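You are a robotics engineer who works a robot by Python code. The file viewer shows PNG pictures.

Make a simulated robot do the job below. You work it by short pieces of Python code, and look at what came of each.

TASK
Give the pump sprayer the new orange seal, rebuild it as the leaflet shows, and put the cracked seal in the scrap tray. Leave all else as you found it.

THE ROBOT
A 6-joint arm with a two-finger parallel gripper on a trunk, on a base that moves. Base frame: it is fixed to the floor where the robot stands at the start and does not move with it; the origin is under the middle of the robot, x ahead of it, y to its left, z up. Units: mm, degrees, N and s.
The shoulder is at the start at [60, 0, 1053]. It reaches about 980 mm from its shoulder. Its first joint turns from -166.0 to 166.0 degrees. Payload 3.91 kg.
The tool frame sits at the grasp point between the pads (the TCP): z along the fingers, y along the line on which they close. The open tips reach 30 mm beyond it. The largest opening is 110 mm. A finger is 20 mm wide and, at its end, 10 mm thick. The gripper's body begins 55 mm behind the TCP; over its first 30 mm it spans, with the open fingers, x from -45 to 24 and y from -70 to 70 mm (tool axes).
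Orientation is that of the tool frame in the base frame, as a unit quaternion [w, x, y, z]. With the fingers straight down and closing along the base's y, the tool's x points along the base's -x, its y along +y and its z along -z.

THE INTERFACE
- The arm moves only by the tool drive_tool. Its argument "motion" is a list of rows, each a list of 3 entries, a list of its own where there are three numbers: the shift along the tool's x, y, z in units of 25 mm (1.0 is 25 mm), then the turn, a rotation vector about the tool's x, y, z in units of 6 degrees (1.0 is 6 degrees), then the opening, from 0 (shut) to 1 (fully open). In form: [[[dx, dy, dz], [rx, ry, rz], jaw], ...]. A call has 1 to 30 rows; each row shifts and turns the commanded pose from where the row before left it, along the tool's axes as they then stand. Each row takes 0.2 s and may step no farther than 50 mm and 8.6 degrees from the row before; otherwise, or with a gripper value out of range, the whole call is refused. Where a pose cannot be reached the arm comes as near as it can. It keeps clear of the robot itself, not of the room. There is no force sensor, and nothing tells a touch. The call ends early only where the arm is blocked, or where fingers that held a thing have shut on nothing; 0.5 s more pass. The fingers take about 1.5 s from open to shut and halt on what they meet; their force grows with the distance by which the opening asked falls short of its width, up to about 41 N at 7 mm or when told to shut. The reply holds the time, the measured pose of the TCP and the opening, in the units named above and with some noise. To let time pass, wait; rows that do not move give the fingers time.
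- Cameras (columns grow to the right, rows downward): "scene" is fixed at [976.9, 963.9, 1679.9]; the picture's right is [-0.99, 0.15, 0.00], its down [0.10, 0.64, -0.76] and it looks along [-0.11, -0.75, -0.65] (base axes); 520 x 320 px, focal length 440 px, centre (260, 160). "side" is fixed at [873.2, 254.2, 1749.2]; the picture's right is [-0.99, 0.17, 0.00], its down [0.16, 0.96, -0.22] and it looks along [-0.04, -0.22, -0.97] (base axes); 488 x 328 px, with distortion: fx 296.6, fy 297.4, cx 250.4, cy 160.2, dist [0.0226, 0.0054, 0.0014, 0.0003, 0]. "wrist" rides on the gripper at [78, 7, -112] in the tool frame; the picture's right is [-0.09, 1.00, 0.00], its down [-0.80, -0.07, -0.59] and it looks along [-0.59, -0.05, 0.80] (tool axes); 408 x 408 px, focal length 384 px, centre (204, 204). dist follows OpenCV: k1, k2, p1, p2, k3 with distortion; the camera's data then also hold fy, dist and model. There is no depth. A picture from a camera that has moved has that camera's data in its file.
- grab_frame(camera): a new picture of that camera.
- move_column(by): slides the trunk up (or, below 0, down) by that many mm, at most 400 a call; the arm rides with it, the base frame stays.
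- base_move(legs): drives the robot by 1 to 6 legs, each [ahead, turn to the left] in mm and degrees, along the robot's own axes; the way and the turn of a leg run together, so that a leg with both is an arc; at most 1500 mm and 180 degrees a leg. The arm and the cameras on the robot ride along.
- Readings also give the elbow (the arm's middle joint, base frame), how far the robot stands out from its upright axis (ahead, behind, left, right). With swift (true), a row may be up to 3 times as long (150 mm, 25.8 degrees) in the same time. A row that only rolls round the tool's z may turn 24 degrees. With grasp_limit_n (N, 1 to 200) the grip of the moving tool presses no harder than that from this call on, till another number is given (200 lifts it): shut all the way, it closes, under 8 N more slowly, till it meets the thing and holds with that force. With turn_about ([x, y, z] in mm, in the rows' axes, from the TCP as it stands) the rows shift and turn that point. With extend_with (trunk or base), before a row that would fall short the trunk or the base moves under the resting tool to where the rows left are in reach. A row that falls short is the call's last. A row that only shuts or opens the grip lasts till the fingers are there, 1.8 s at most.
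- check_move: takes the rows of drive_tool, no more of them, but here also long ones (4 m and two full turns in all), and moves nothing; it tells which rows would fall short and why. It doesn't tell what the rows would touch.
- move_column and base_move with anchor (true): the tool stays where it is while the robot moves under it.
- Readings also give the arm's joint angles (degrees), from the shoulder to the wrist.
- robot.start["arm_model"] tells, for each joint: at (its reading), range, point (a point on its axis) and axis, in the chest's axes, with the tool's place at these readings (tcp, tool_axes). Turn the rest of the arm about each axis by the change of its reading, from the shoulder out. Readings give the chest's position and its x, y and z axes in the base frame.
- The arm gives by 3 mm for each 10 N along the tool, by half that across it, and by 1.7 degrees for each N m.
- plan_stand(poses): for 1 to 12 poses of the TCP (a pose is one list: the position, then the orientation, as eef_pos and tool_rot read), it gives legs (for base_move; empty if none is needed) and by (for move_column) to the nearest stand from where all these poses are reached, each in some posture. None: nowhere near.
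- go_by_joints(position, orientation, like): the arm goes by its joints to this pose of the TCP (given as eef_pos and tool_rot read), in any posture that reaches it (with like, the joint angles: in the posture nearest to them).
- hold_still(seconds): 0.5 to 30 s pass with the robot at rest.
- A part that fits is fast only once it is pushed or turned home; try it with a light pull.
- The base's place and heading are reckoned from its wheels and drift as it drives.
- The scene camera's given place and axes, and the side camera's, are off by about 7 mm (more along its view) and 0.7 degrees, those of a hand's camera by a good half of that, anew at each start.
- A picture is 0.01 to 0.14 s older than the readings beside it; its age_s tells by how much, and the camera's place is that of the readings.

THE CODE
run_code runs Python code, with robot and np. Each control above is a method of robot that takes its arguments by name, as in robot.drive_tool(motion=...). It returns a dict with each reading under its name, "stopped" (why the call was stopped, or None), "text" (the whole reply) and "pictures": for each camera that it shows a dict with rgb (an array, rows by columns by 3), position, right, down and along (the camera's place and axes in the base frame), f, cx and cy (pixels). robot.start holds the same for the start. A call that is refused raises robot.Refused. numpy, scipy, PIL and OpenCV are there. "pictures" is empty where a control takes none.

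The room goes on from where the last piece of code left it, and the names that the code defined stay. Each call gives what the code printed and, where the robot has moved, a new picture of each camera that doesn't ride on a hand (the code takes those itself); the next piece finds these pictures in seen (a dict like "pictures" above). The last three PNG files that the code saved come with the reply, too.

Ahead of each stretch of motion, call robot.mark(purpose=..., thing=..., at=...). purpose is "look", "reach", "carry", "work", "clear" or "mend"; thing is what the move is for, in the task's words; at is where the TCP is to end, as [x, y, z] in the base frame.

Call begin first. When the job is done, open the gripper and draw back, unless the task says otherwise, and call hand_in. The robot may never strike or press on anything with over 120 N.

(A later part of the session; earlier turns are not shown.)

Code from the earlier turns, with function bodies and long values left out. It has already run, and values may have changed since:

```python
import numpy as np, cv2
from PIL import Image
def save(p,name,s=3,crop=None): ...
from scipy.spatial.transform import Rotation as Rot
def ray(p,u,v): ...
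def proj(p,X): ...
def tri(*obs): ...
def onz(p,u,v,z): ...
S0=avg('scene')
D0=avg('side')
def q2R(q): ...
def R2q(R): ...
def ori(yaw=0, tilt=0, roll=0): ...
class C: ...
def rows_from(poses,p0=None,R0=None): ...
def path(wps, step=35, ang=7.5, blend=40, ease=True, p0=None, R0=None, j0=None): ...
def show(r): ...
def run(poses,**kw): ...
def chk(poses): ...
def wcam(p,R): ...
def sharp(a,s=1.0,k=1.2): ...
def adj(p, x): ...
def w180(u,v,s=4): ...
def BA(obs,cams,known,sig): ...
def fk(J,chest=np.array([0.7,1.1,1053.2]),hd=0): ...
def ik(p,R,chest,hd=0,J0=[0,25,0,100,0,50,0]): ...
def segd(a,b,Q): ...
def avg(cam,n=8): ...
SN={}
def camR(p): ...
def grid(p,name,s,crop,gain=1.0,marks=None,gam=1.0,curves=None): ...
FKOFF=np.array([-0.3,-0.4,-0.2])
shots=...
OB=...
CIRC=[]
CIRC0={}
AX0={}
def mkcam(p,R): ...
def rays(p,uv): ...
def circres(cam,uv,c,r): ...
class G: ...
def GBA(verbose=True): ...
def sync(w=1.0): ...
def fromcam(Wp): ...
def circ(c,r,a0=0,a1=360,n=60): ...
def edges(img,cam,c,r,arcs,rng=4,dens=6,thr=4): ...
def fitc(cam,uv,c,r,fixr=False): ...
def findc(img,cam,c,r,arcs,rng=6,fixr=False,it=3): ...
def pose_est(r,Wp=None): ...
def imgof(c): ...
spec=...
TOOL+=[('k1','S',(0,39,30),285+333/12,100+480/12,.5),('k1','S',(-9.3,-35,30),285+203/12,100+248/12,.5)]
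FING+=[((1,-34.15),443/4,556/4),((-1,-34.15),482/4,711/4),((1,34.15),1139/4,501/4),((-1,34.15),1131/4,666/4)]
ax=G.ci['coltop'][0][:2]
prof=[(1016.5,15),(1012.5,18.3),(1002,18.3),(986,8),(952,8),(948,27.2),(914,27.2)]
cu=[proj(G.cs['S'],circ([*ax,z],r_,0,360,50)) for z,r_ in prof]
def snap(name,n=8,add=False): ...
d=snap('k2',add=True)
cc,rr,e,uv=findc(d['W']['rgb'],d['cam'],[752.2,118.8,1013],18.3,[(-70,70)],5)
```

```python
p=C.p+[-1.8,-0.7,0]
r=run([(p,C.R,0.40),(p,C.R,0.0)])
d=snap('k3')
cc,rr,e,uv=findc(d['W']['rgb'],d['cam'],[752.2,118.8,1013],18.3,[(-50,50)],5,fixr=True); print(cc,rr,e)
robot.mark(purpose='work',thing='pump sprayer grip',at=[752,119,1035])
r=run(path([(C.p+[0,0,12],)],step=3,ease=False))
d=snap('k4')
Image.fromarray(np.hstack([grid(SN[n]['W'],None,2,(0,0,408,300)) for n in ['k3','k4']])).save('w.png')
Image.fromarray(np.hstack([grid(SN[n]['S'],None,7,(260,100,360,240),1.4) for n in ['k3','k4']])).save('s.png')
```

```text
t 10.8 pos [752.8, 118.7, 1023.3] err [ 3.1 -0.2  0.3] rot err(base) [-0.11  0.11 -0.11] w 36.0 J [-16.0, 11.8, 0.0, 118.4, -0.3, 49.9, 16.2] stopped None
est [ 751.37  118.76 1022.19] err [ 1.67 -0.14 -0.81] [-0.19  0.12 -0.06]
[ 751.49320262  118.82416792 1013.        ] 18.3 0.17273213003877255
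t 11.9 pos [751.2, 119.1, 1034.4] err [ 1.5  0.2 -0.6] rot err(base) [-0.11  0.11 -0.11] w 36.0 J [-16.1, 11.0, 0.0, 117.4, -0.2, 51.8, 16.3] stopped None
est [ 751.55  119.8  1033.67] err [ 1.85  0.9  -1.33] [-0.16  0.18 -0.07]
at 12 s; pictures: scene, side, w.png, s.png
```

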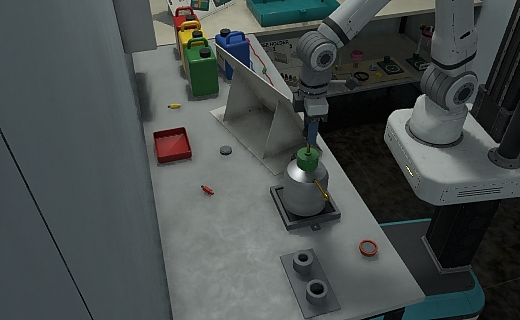

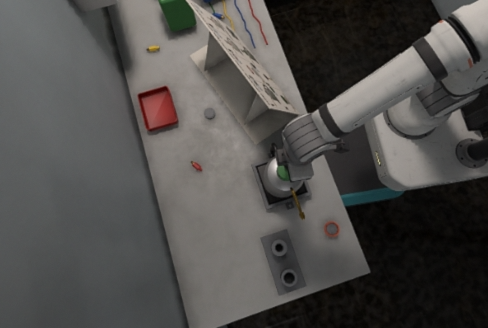

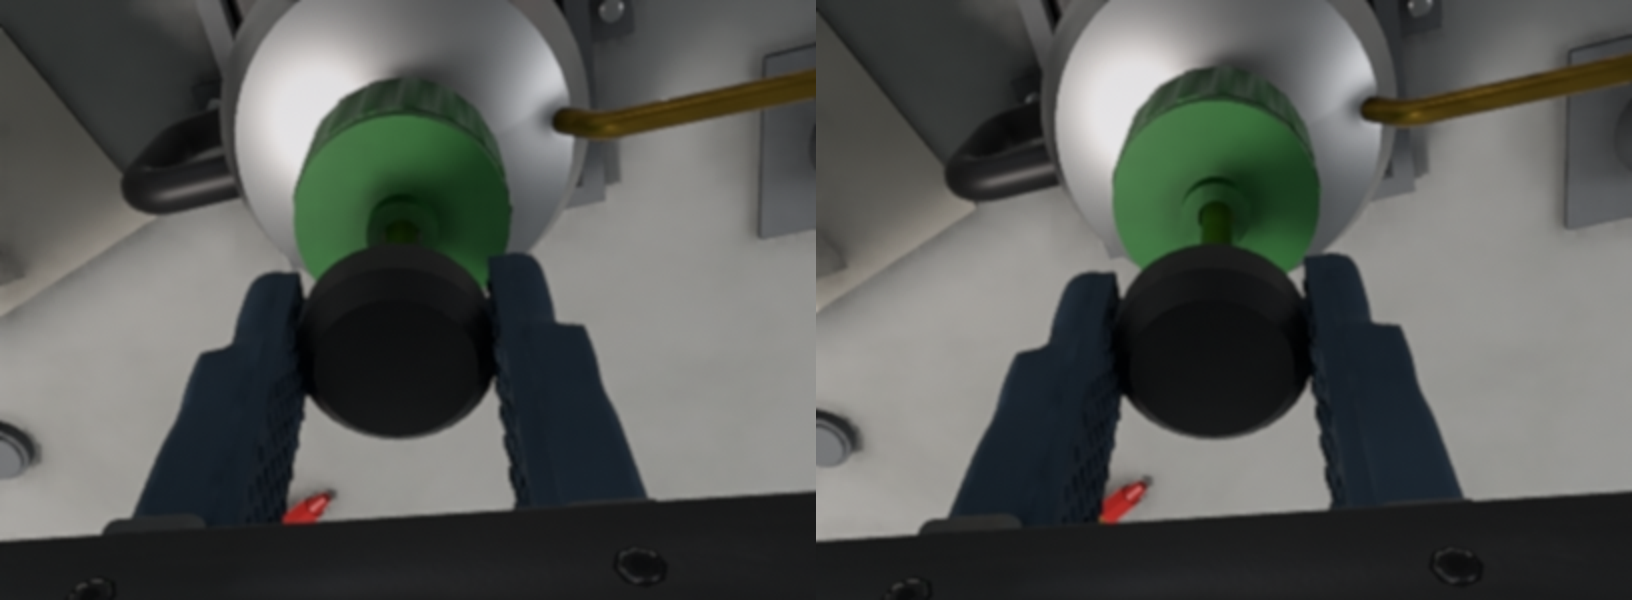

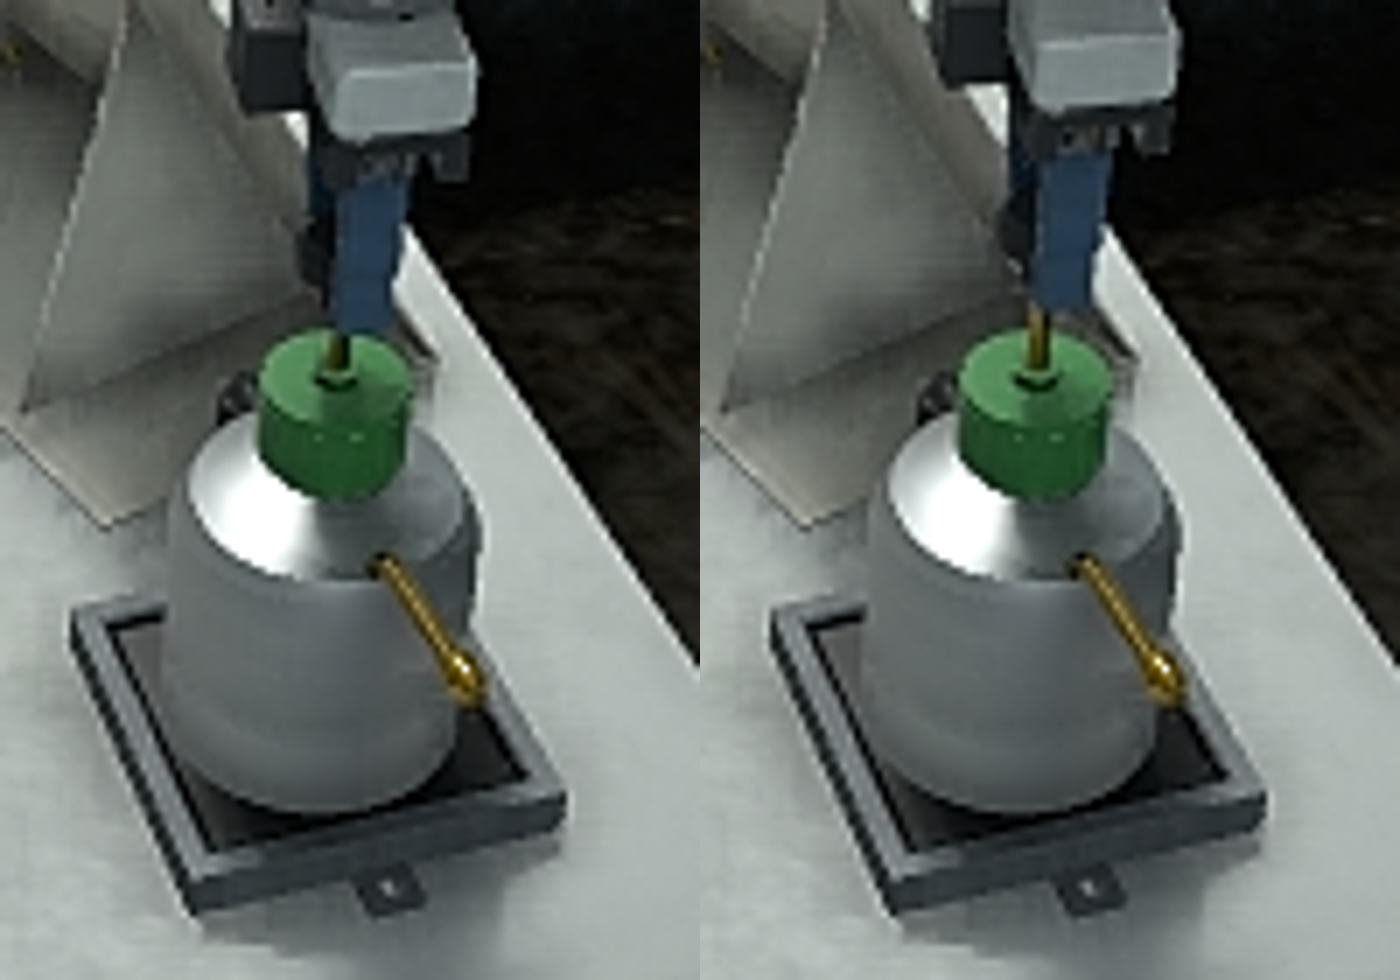

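```python
robot.mark(purpose='work',thing='pump sprayer grip',at=[752,119,1062])
r=run(path([(C.p+[0,0,27],)],step=6,ease=False))
d=snap('k5')
grid(d['W'],'w.png',4,(60,0,348,260),1.3)
grid(d['S'],'s.png',8,(260,90,360,240),1.4);
```

```text
t 13.4 pos [752.9, 117.9, 1060.8] err [ 3.2 -1.  -1.2] rot err(base) [-0.11  0.23 -0.11] w 36.0 J [-15.9, 9.0, 0.0, 115.1, -0.2, 56.1, 16.1] stopped None
est [ 752.8   118.67 1060.71] err [ 3.1  -0.23 -1.29] [-0.17  0.21 -0.08]
at 13 s; pictures: scene, side, w.png, s.png
```

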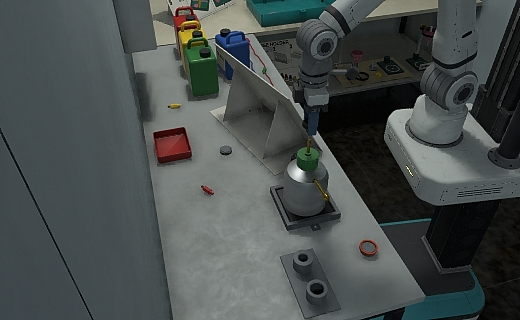

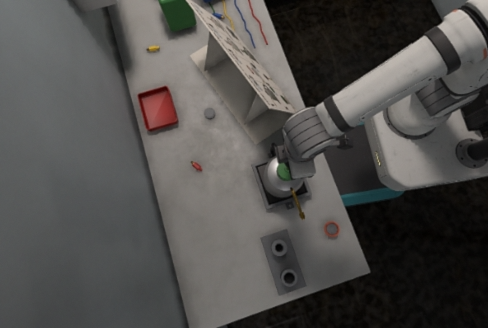

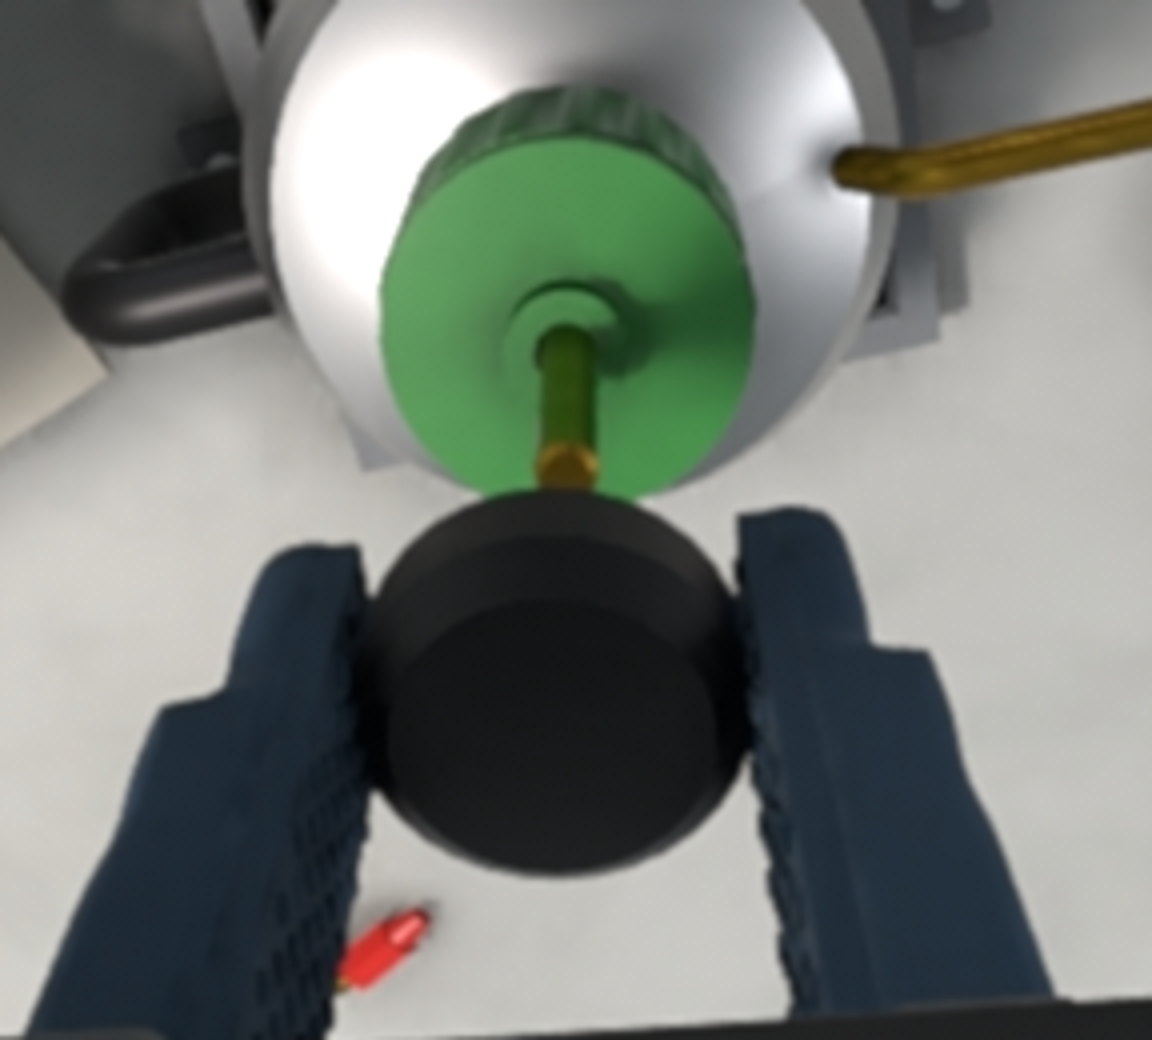

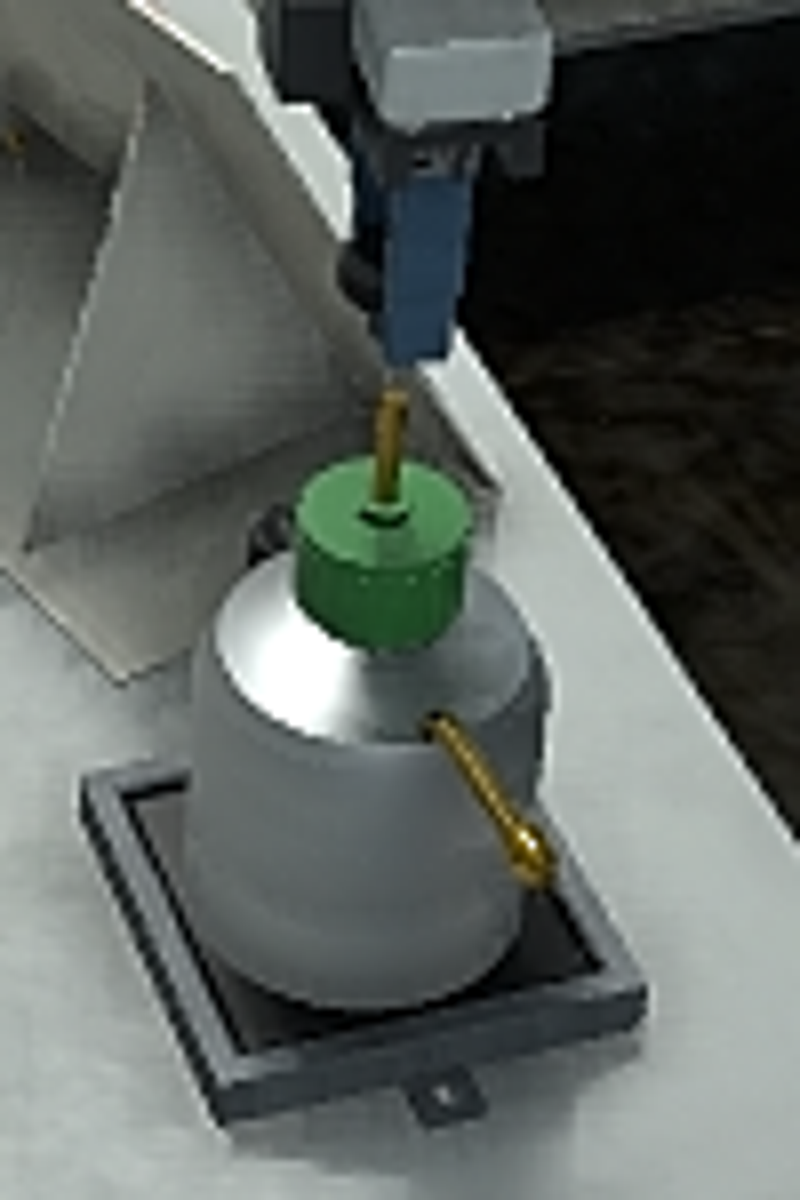

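```python
print('rod top',tri((G.cs['k5'],60+567/4,475/4),(G.cs['S'],260+397/8,90+397/8)))
for n in ['k1','k2','k3','k4','k5']:
    d=SN[n]; R=Rot.from_rotvec([-.2,.18,-.08],degrees=True)*d['cR']; cam=mkcam(d['cp']+R.apply(G.he[0]),R*G.he[1])
    cc,rr,e,uv=findc(d['W']['rgb'],cam,[750.2,118.8,950.7],27.1,[(65,95),(150,210),(265,295)],4,fixr=True); print(n,(np.array([752.2,118.8,950.7])-cc).round(2),(d['mp']-d['cp']).round(2),round(e,2))
C.p=C.p+[2.2,0,-0.8]; C.R=Rot.from_rotvec([-.2,.18,-.05],degrees=True)*C.R
KN=np.array([945,125,796.])
ps=path([((945,125,1064),ori(0)),((945,125,812),)],step=40,blend=90)
chk(ps)
robot.mark(purpose='carry',thing='pump sprayer grip',at=list(KN))
r=run(ps)
d=snap('k6')
grid(d['W'],'w.png',3,(0,0,408,300),1.3)
grid(d['S'],'s.png',8,(190,130,340,260),1.4);
```

```text
rod top (array([751.8, 119.7, 998.2]), [0.6, 0.6])
k1 [ 2.13 -1.74  0.  ] [ 1.39 -1.91  0.47] 0.54
k2 [2.37 0.26 0.  ] [ 2.75  0.2  -0.65] 0.3
k3 [ 1.35 -0.3   0.  ] [ 1.67 -0.14 -0.81] 0.4
k4 [1.58 0.49 0.  ] [ 1.85  0.9  -1.33] 0.45
k5 [ 2.68 -0.19  0.  ] [ 3.1  -0.23 -1.29] 0.28
12 every row is in reach
t 16.3 pos [946.0, 123.5, 810.4] err [ 1.  -1.5 -1.6] rot err(base) [ 0.23  0.   -0.11] w 36.0 J [-11.5, 52.6, 0.0, 85.6, 0.3, 41.6, 11.3] stopped None
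est [945.7  125.02 809.85] err [ 0.7   0.02 -2.15] [ 0.23 -0.05 -0.06]
at 16 s; pictures: scene, side, w.png, s.png
```

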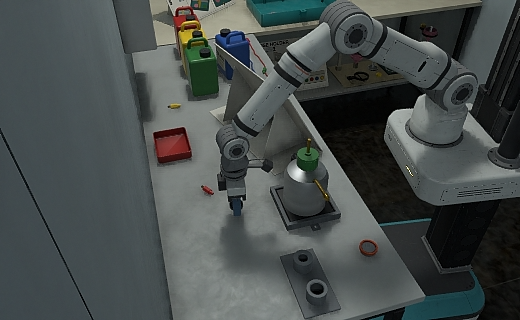

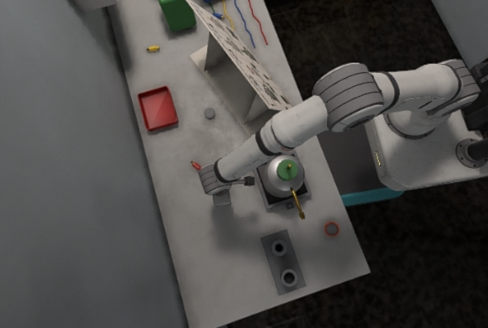

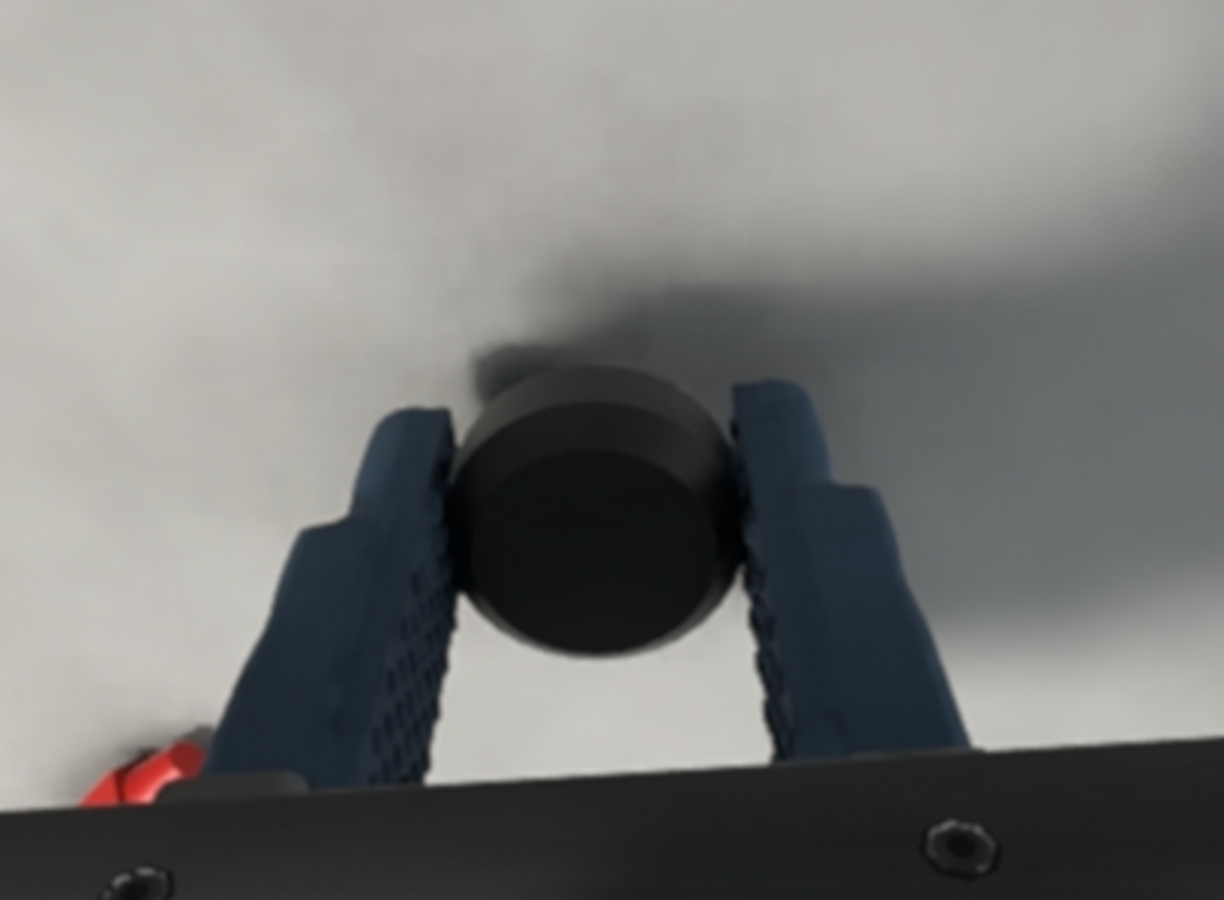

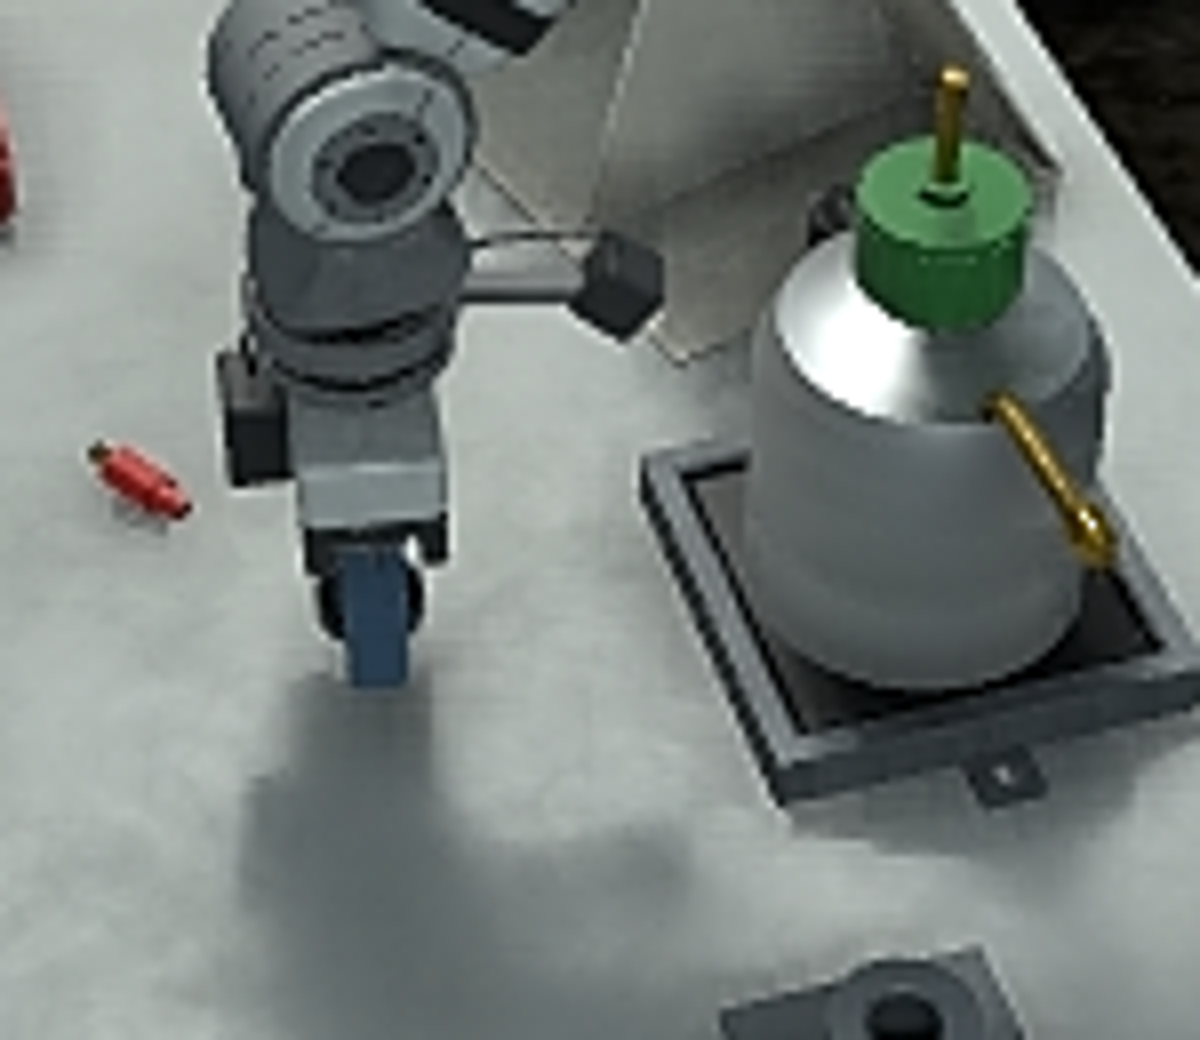

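```python
shots['k6']=(SN['k6']['mp'],SN['k6']['mR'],False)
TOOL+=[('k6','S',(0,23,30),190+379/8,130+686/8,.5)]
r=run(path([(C.p+[0,0,-15],)],step=5,ease=False))
d=snap('k7')
grid(d['W'],'w.png',3,(0,0,408,300),1.3);
```

```text
t 17.1 pos [946.5, 125.9, 797.2] err [1.5 0.9 0.2] rot err(base) [ 0.23  0.11 -0.11] w 36.0 J [-11.5, 54.1, 0.0, 85.2, 0.3, 40.7, 11.3] stopped None
est [945.91 125.27 796.41] err [ 0.91  0.27 -0.59] [ 0.22  0.08 -0.07]
at 17 s; pictures: scene, side, w.png
```

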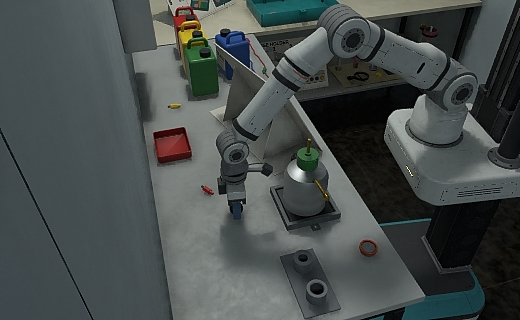

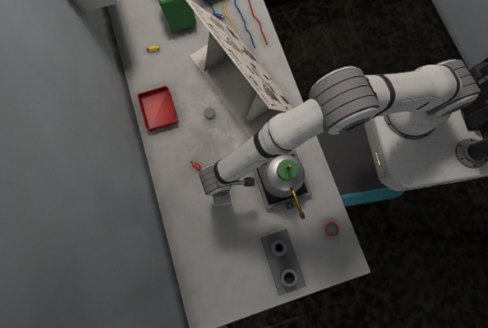

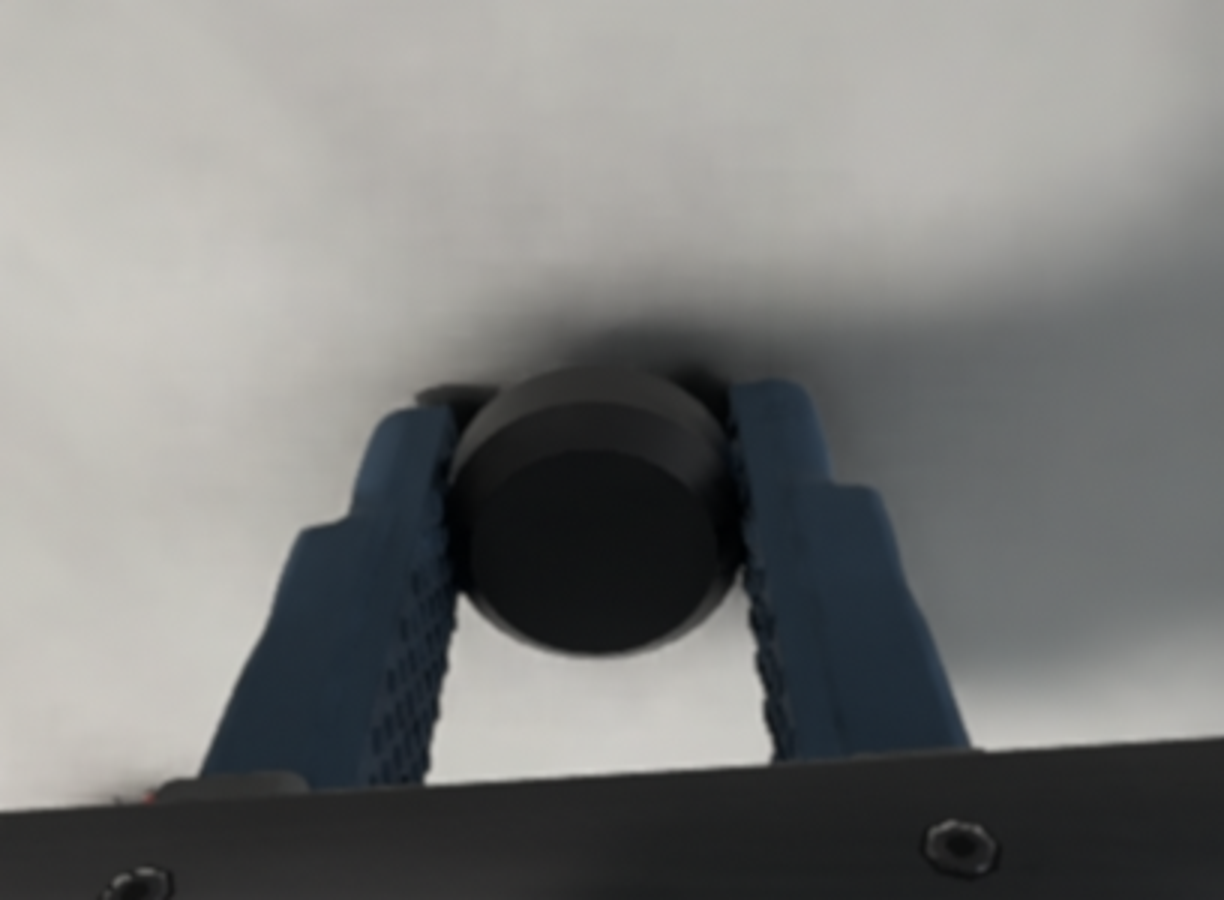

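```python
r=run([(C.p+[0,0,-2.5],C.R,0.0)])
d=snap('k8')
```

```text
t 17.6 pos [946.3, 126.3, 797.0] err [1.3 1.3 2.5] rot err(base) [ 0.11  0.   -0.11] w 36.0 J [-11.5, 54.1, 0.0, 85.2, 0.0, 40.5, 11.5] stopped None
est [946.66 125.98 796.01] err [1.66 0.98 1.51] [ 0.1  -0.09 -0.02]
at 18 s; pictures: scene, side
```

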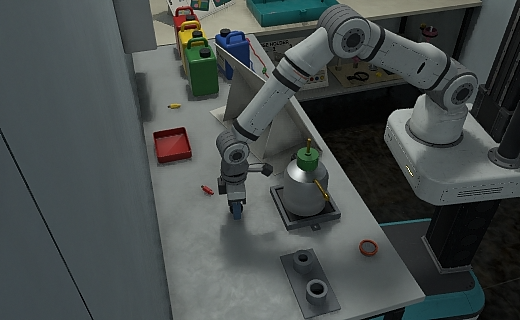

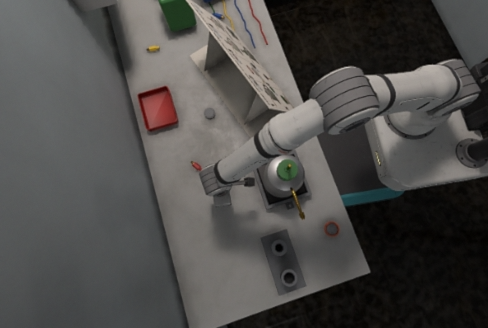

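```python
KN=np.array([946.3,125.6,796.2]); AX=np.array([752.1,118.9])
def at(xy,z): return np.array([xy[0],xy[1],z],float)
robot.mark(purpose='clear',thing='pump sprayer grip',at=[945,125,797])
p=C.p+[0,0,2]
r=run([(p,C.R,0.0),(p,C.R,0.50)])
d=snap('k9'); grid(d['W'],'w0.png',2,(0,0,408,300),1.3)
ps=path([((945,125,850),ori(-5),0.55),((945,125,1065),ori(-60),0.68),(at(AX,1065),ori(-120),0.68),(at(AX,990),ori(-147),0.68),(at(AX,955),ori(-150),0.68)],step=30,ang=8.3,blend=70)
chk(ps)
robot.mark(purpose='reach',thing='collar',at=list(at(AX,955)))
r=run(ps)
d=snap('c0',add=True)
grid(d['W'],'w.png',4,(0,0,408,280),1.2)
grid(d['S'],'s.png',8,(210,100,350,240),1.4);
```

```text
t 18.3 pos [946.8, 126.2, 796.4] err [ 1.8  1.2 -0.1] rot err(base) [0. 0. 0.] w 55.3 J [-11.6, 54.1, 0.0, 85.2, 0.0, 40.5, 11.5] stopped None
est [946.8  126.33 795.63] err [ 1.8   1.33 -0.87] [ 0.05 -0.08  0.06]
22 every row is in reach
t 23.1 pos [752.0, 119.7, 952.6] err [-0.1  0.8 -2.4] rot err(base) [ 0.22  0.06 -0.09] w 74.2 J [-15.9, 18.5, 0.0, 122.2, 0.3, 39.2, 165.7] stopped None
est [752.56 118.98 952.79] err [ 0.46  0.08 -2.21] [ 0.22 -0.05 -0.04]
at 23 s; pictures: scene, side, w0.png, w.png, s.png
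```

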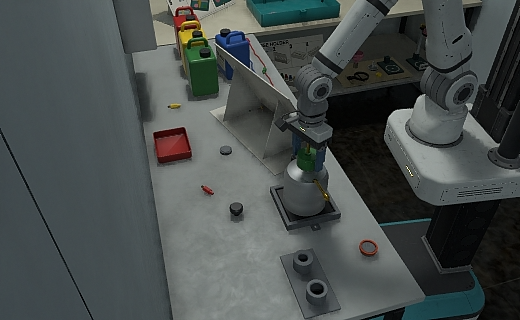

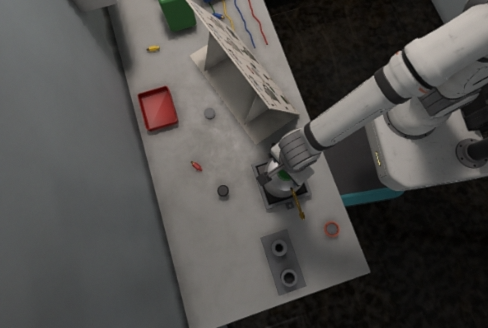

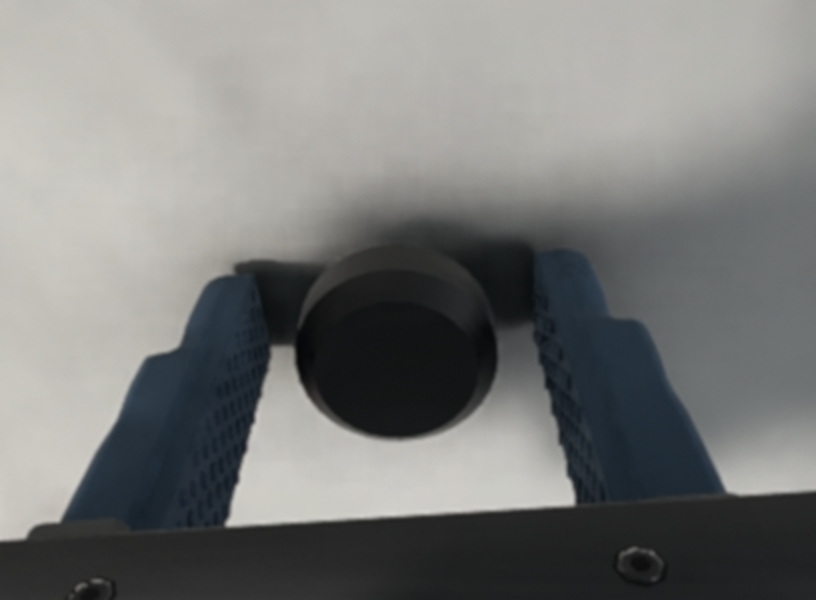

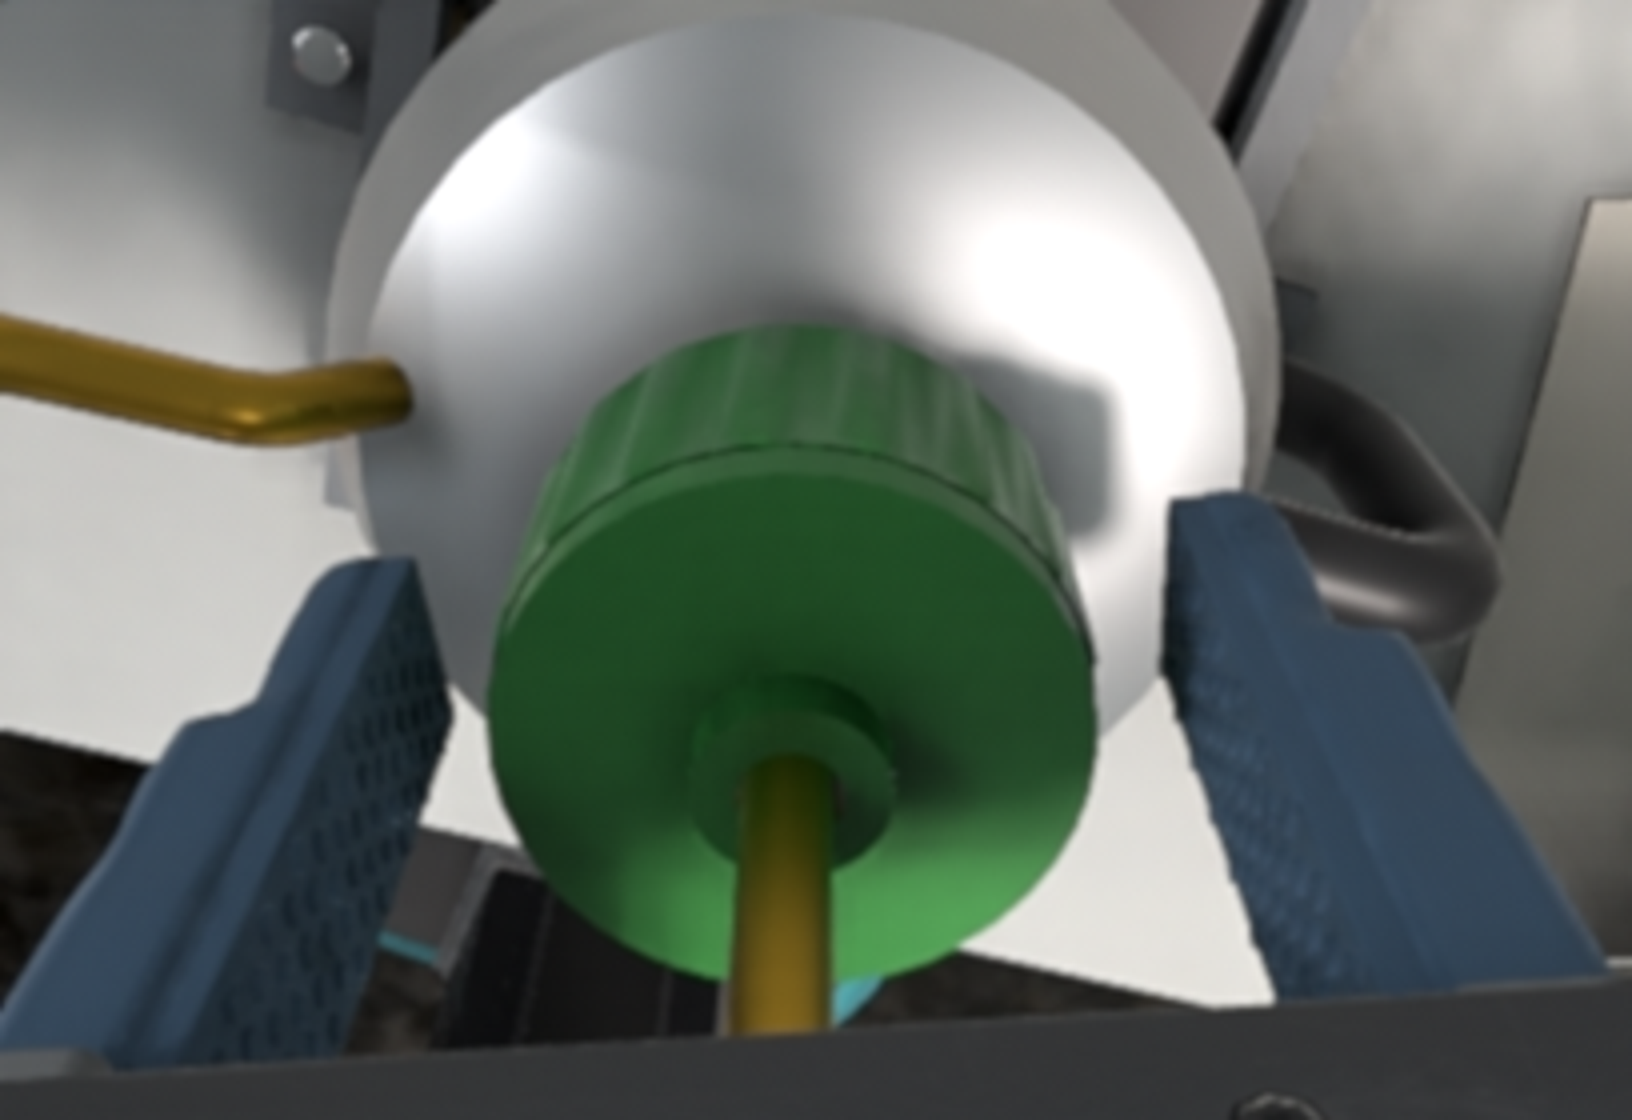

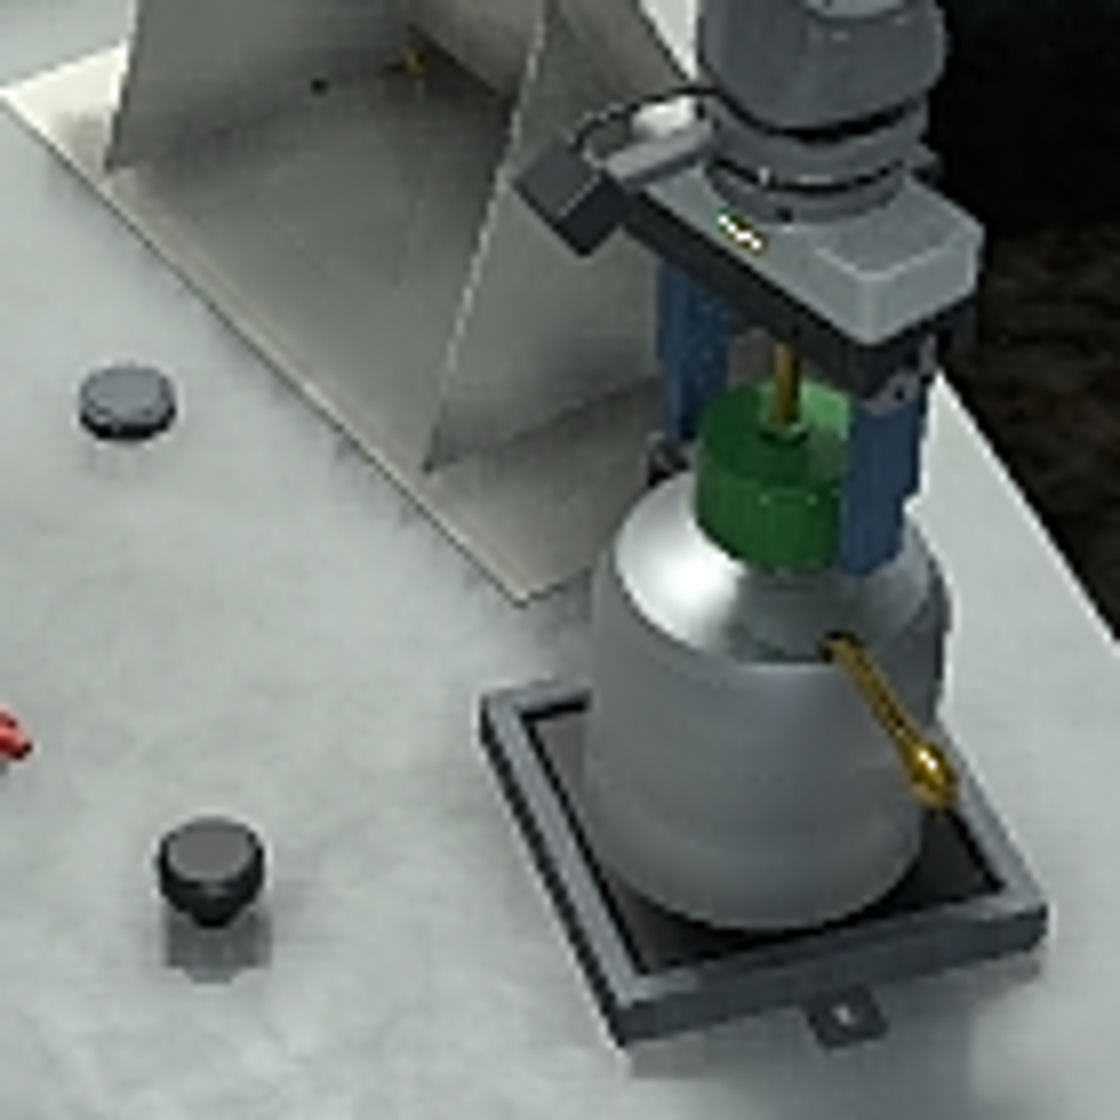

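```python
cc,rr,e,uv=findc(d['W']['rgb'],d['cam'],at(AX,950),27,[(-15,75),(125,195),(228,295)],4); print(cc,rr,e); CIRC.append(('coltop','c0',uv,.3))
cc,rr,e,uv2=findc(SN['k5']['W']['rgb'],G.cs['k5'],at(AX,950),27,[(30,95),(150,210),(265,330)],3); print(cc,rr,e); shots['k5']=(SN['k5']['mp'],SN['k5']['mR'],False); CIRC.append(('coltop','k5',uv2,.4))
cc,rr,e,uv2=findc(SN['k2']['W']['rgb'],G.cs['k2'],at(AX,950),27,[(60,95),(150,210),(265,300)],3); print(cc,rr,e); CIRC.append(('coltop','k2',uv2,.4))
cc,rr,e,uv2=findc(SN['k2']['W']['rgb'],G.cs['k2'],at(AX,1013),18.3,[(-75,75)],3); print(cc,rr,e); CIRC.append(('knobrim','k2',uv2,.4))
OB+=[('screw','c0',321/4,56/4,.4),('leafbaseB','c0',1592/4,198/4,.6),('fixC','c0',325/4,502/4,.7),('screw','k5',60+945/4,-3/4,.8),('screw','k2',912/3,5/3,.6),('leafbaseB','k2',227/3,318/3,.6),('plateA','k2',1139/3,351/3,.6),('fixD','k2',905/3,291/3,.6)]
TOOL+=[('k8','S',(0,0,6.3),210+212/8,100+852/8,.4)]
GBA()
for k in shots: print(k,(G.tp[k][0]-shots[k][0]).round(2))
for k,v in G.pts.items(): print(k,v.round(1),end='; ')
```

```text
[752.42954359 118.83072278 950.        ] 26.687255644896837 0.5022454679084779
[752.42724872 118.82868414 950.        ] 27.053008356319996 0.6314029433549831
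[752.40283321 118.80992794 950.        ] 26.95190125122628 0.23758852629224664
[ 752.09581576  118.90768801 1013.        ] 18.346130721388374 0.17585115361859818
Traceback (most recent call last):
  File "code27", line 8, in <module>
    GBA()
    ~~~^^
  File "code15", line 63, in GBA
    s=least_squares(f,x0,loss='soft_l1')
  File "code15", line 57, in f
    for sh,c,t,u,v,s in TOOL: r.append((proj(cs[c],tp[sh][0]+tp[sh][1].apply(t))[0]-[u,v])/s)
                                                   ~~^^^^
KeyError: 'k8'
at 23 s; pictures: none, as the robot has not moved
```

```python
shots['k8']=(SN['k8']['mp'],SN['k8']['mR'],False)
GBA()
AX=G.ci['coltop'][0][:2].copy()
robot.mark(purpose='work',thing='collar',at=list(at(AX,956)))
def twist(y0,y1,dz,step=20,j=0.0,dxy=(0,0)):
    n=int(np.ceil(abs(y1-y0)/step)); p0=C.p.copy()
    return [(p0+np.array([dxy[0],dxy[1],dz])*(i+1)/n,ori(y0+(y1-y0)*(i+1)/n),j) for i in range(n)]
def rows_from(poses,p0=None,R0=None):
    p=C.p.copy() if p0 is None else p0; R=C.R if R0 is None else R0; rows=[]
    for (q,S,j) in poses:
        d=R.inv().apply(np.array(q)-p)/25; w=(R.inv()*S).as_rotvec(degrees=True)/6
        rows.append([[round(float(x),7)+0. for x in d],[round(float(x),7)+0. for x in w],float(j)]); p=np.array(q,float);R=S
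    return rows
r=run([(C.p,C.R,0.0)])
d=snap('c1')
r=run(twist(-150,-60,0.8,step=8.3))
d=snap('c2')
Image.fromarray(np.hstack([grid(SN[n]['W'],None,2,(0,0,408,300)) for n in ['c1','c2']])).save('w.png')
Image.fromarray(np.hstack([grid(SN[n]['S'],None,7,(260,100,360,240),1.4) for n in ['c1','c2']])).save('s.png')
```

```text
S [ 0.88 -1.89  0.83  0.14 -0.72  1.1 ] D [ 1.    3.67 -4.4  -0.03 -0.22  0.28] HE [-3.51  3.45  1.8   0.07  0.5  -0.14] odo/fing [11.62  3.43  0.03 -0.77 -0.64] cost 72.6
knobrim [ 752.2  118.8 1012.7] 18.41
coltop [752.2 118.8 949.7] 27.02
t 24.3 pos [751.8, 118.8, 952.4] err [-0.3 -0.1 -2.6] rot err(base) [ 0.25 -0.05 -0.09] w 54.7 J [-15.9, 18.4, 0.0, 122.1, 0.2, 39.3, 165.7] stopped None
est [752.9  118.25 953.18] err [ 0.8  -0.65 -1.82] [ 0.21 -0.14 -0.04]
t 26.9 pos [752.4, 118.7, 954.3] err [ 0.3 -0.2 -1.5] rot err(base) [ 0.21  0.14 -0.1 ] w 54.7 J [-15.8, 18.4, 0.0, 122.1, 0.2, 39.7, 75.6] stopped None
est [752.64 119.23 954.32] err [ 0.54  0.33 -1.48] [0.15 0.21 0.03]
at 27 s; pictures: scene, side, w.png, s.png
```

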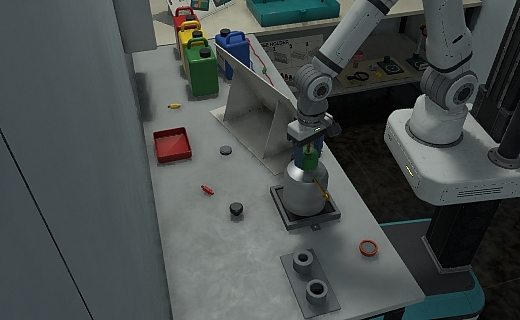

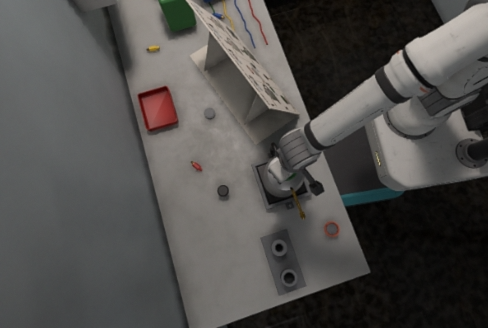

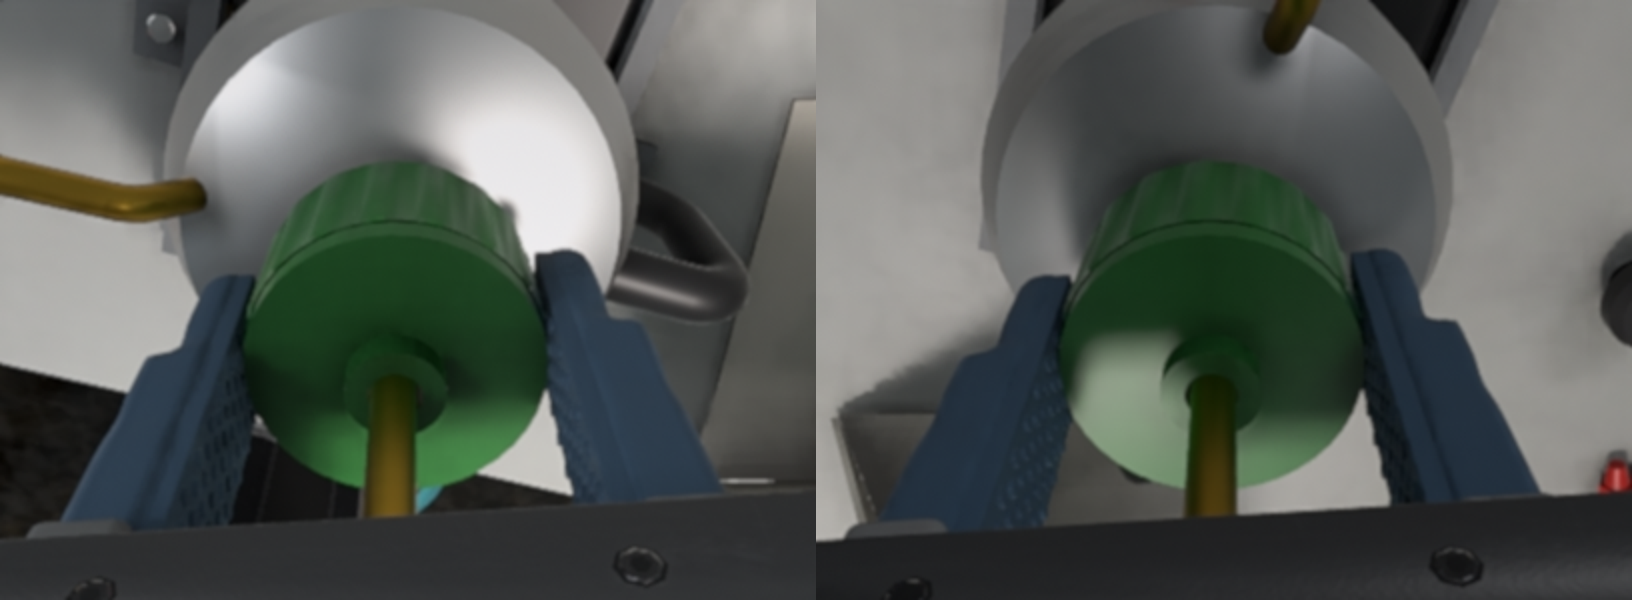

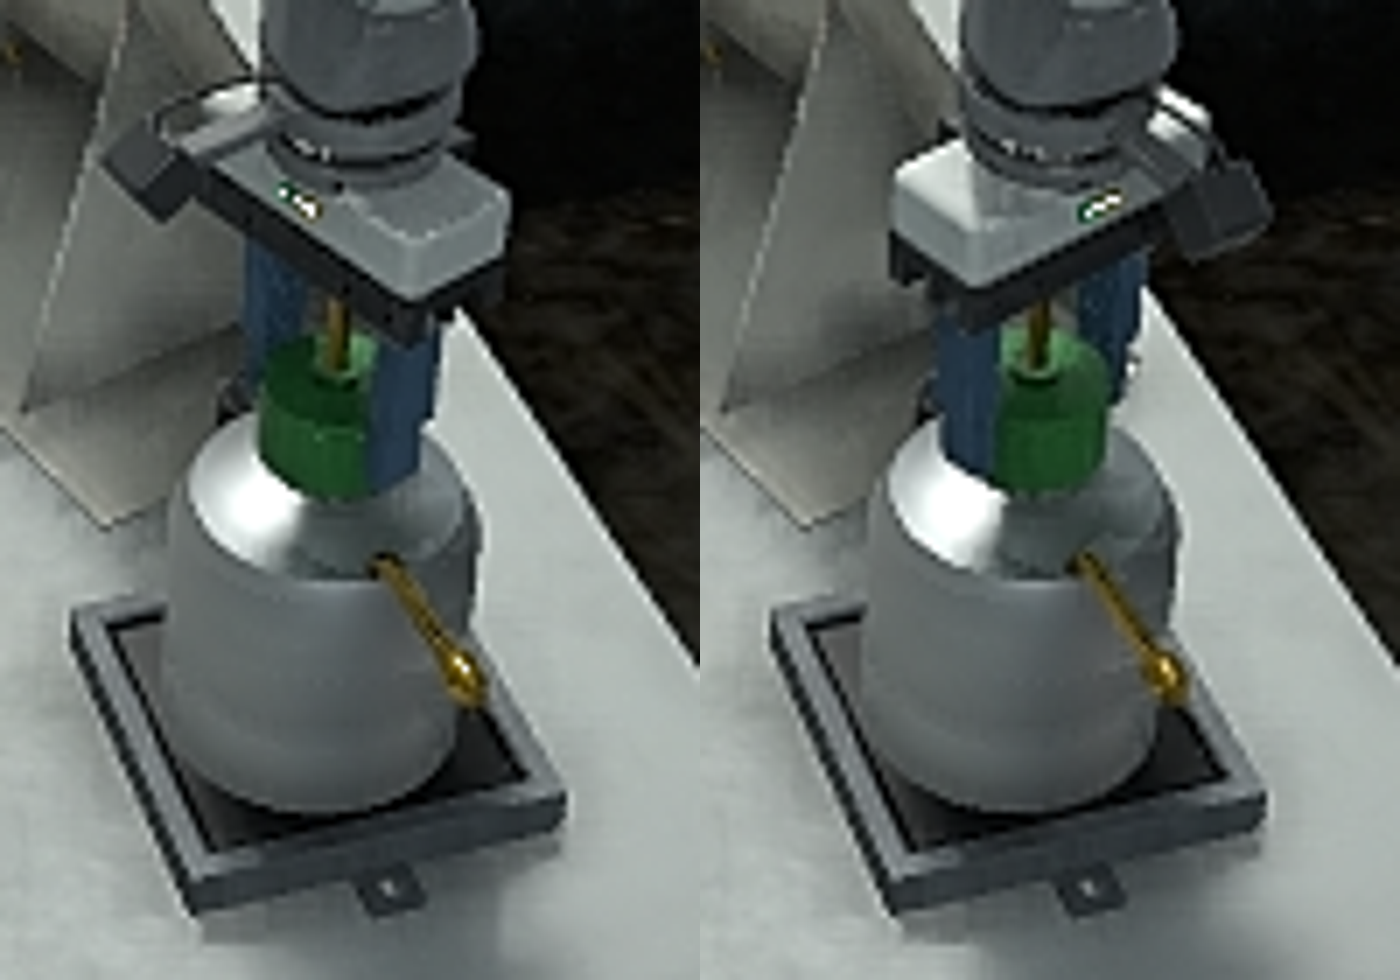

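```python
try:
    r=run(twist(-60,184,3.0,step=16))
except robot.Refused as e:
    print('refused',e); r=run(twist(-60,184,3.0,step=8.4))
d=snap('c3')
Image.fromarray(np.hstack([grid(SN[n]['W'],None,2,(0,0,408,300)) for n in ['c1','c3']])).save('w.png')
Image.fromarray(np.hstack([grid(SN[n]['S'],None,7,(260,100,360,240),1.4) for n in ['c1','c3']])).save('s.png')
```

```text
t 30.4 pos [752.4, 119.3, 957.3] err [ 0.3  0.4 -1.5] rot err(base) [ 0.12 -0.23  0.13] w 54.7 J [-15.9, 18.0, 0.0, 122.1, 0.2, 39.8, -168.4] stopped None
est [752.48 118.39 957.4 ] err [ 0.38 -0.51 -1.4 ] [ 0.14 -0.16  0.17]
at 30 s; pictures: scene, side, w.png, s.png
```

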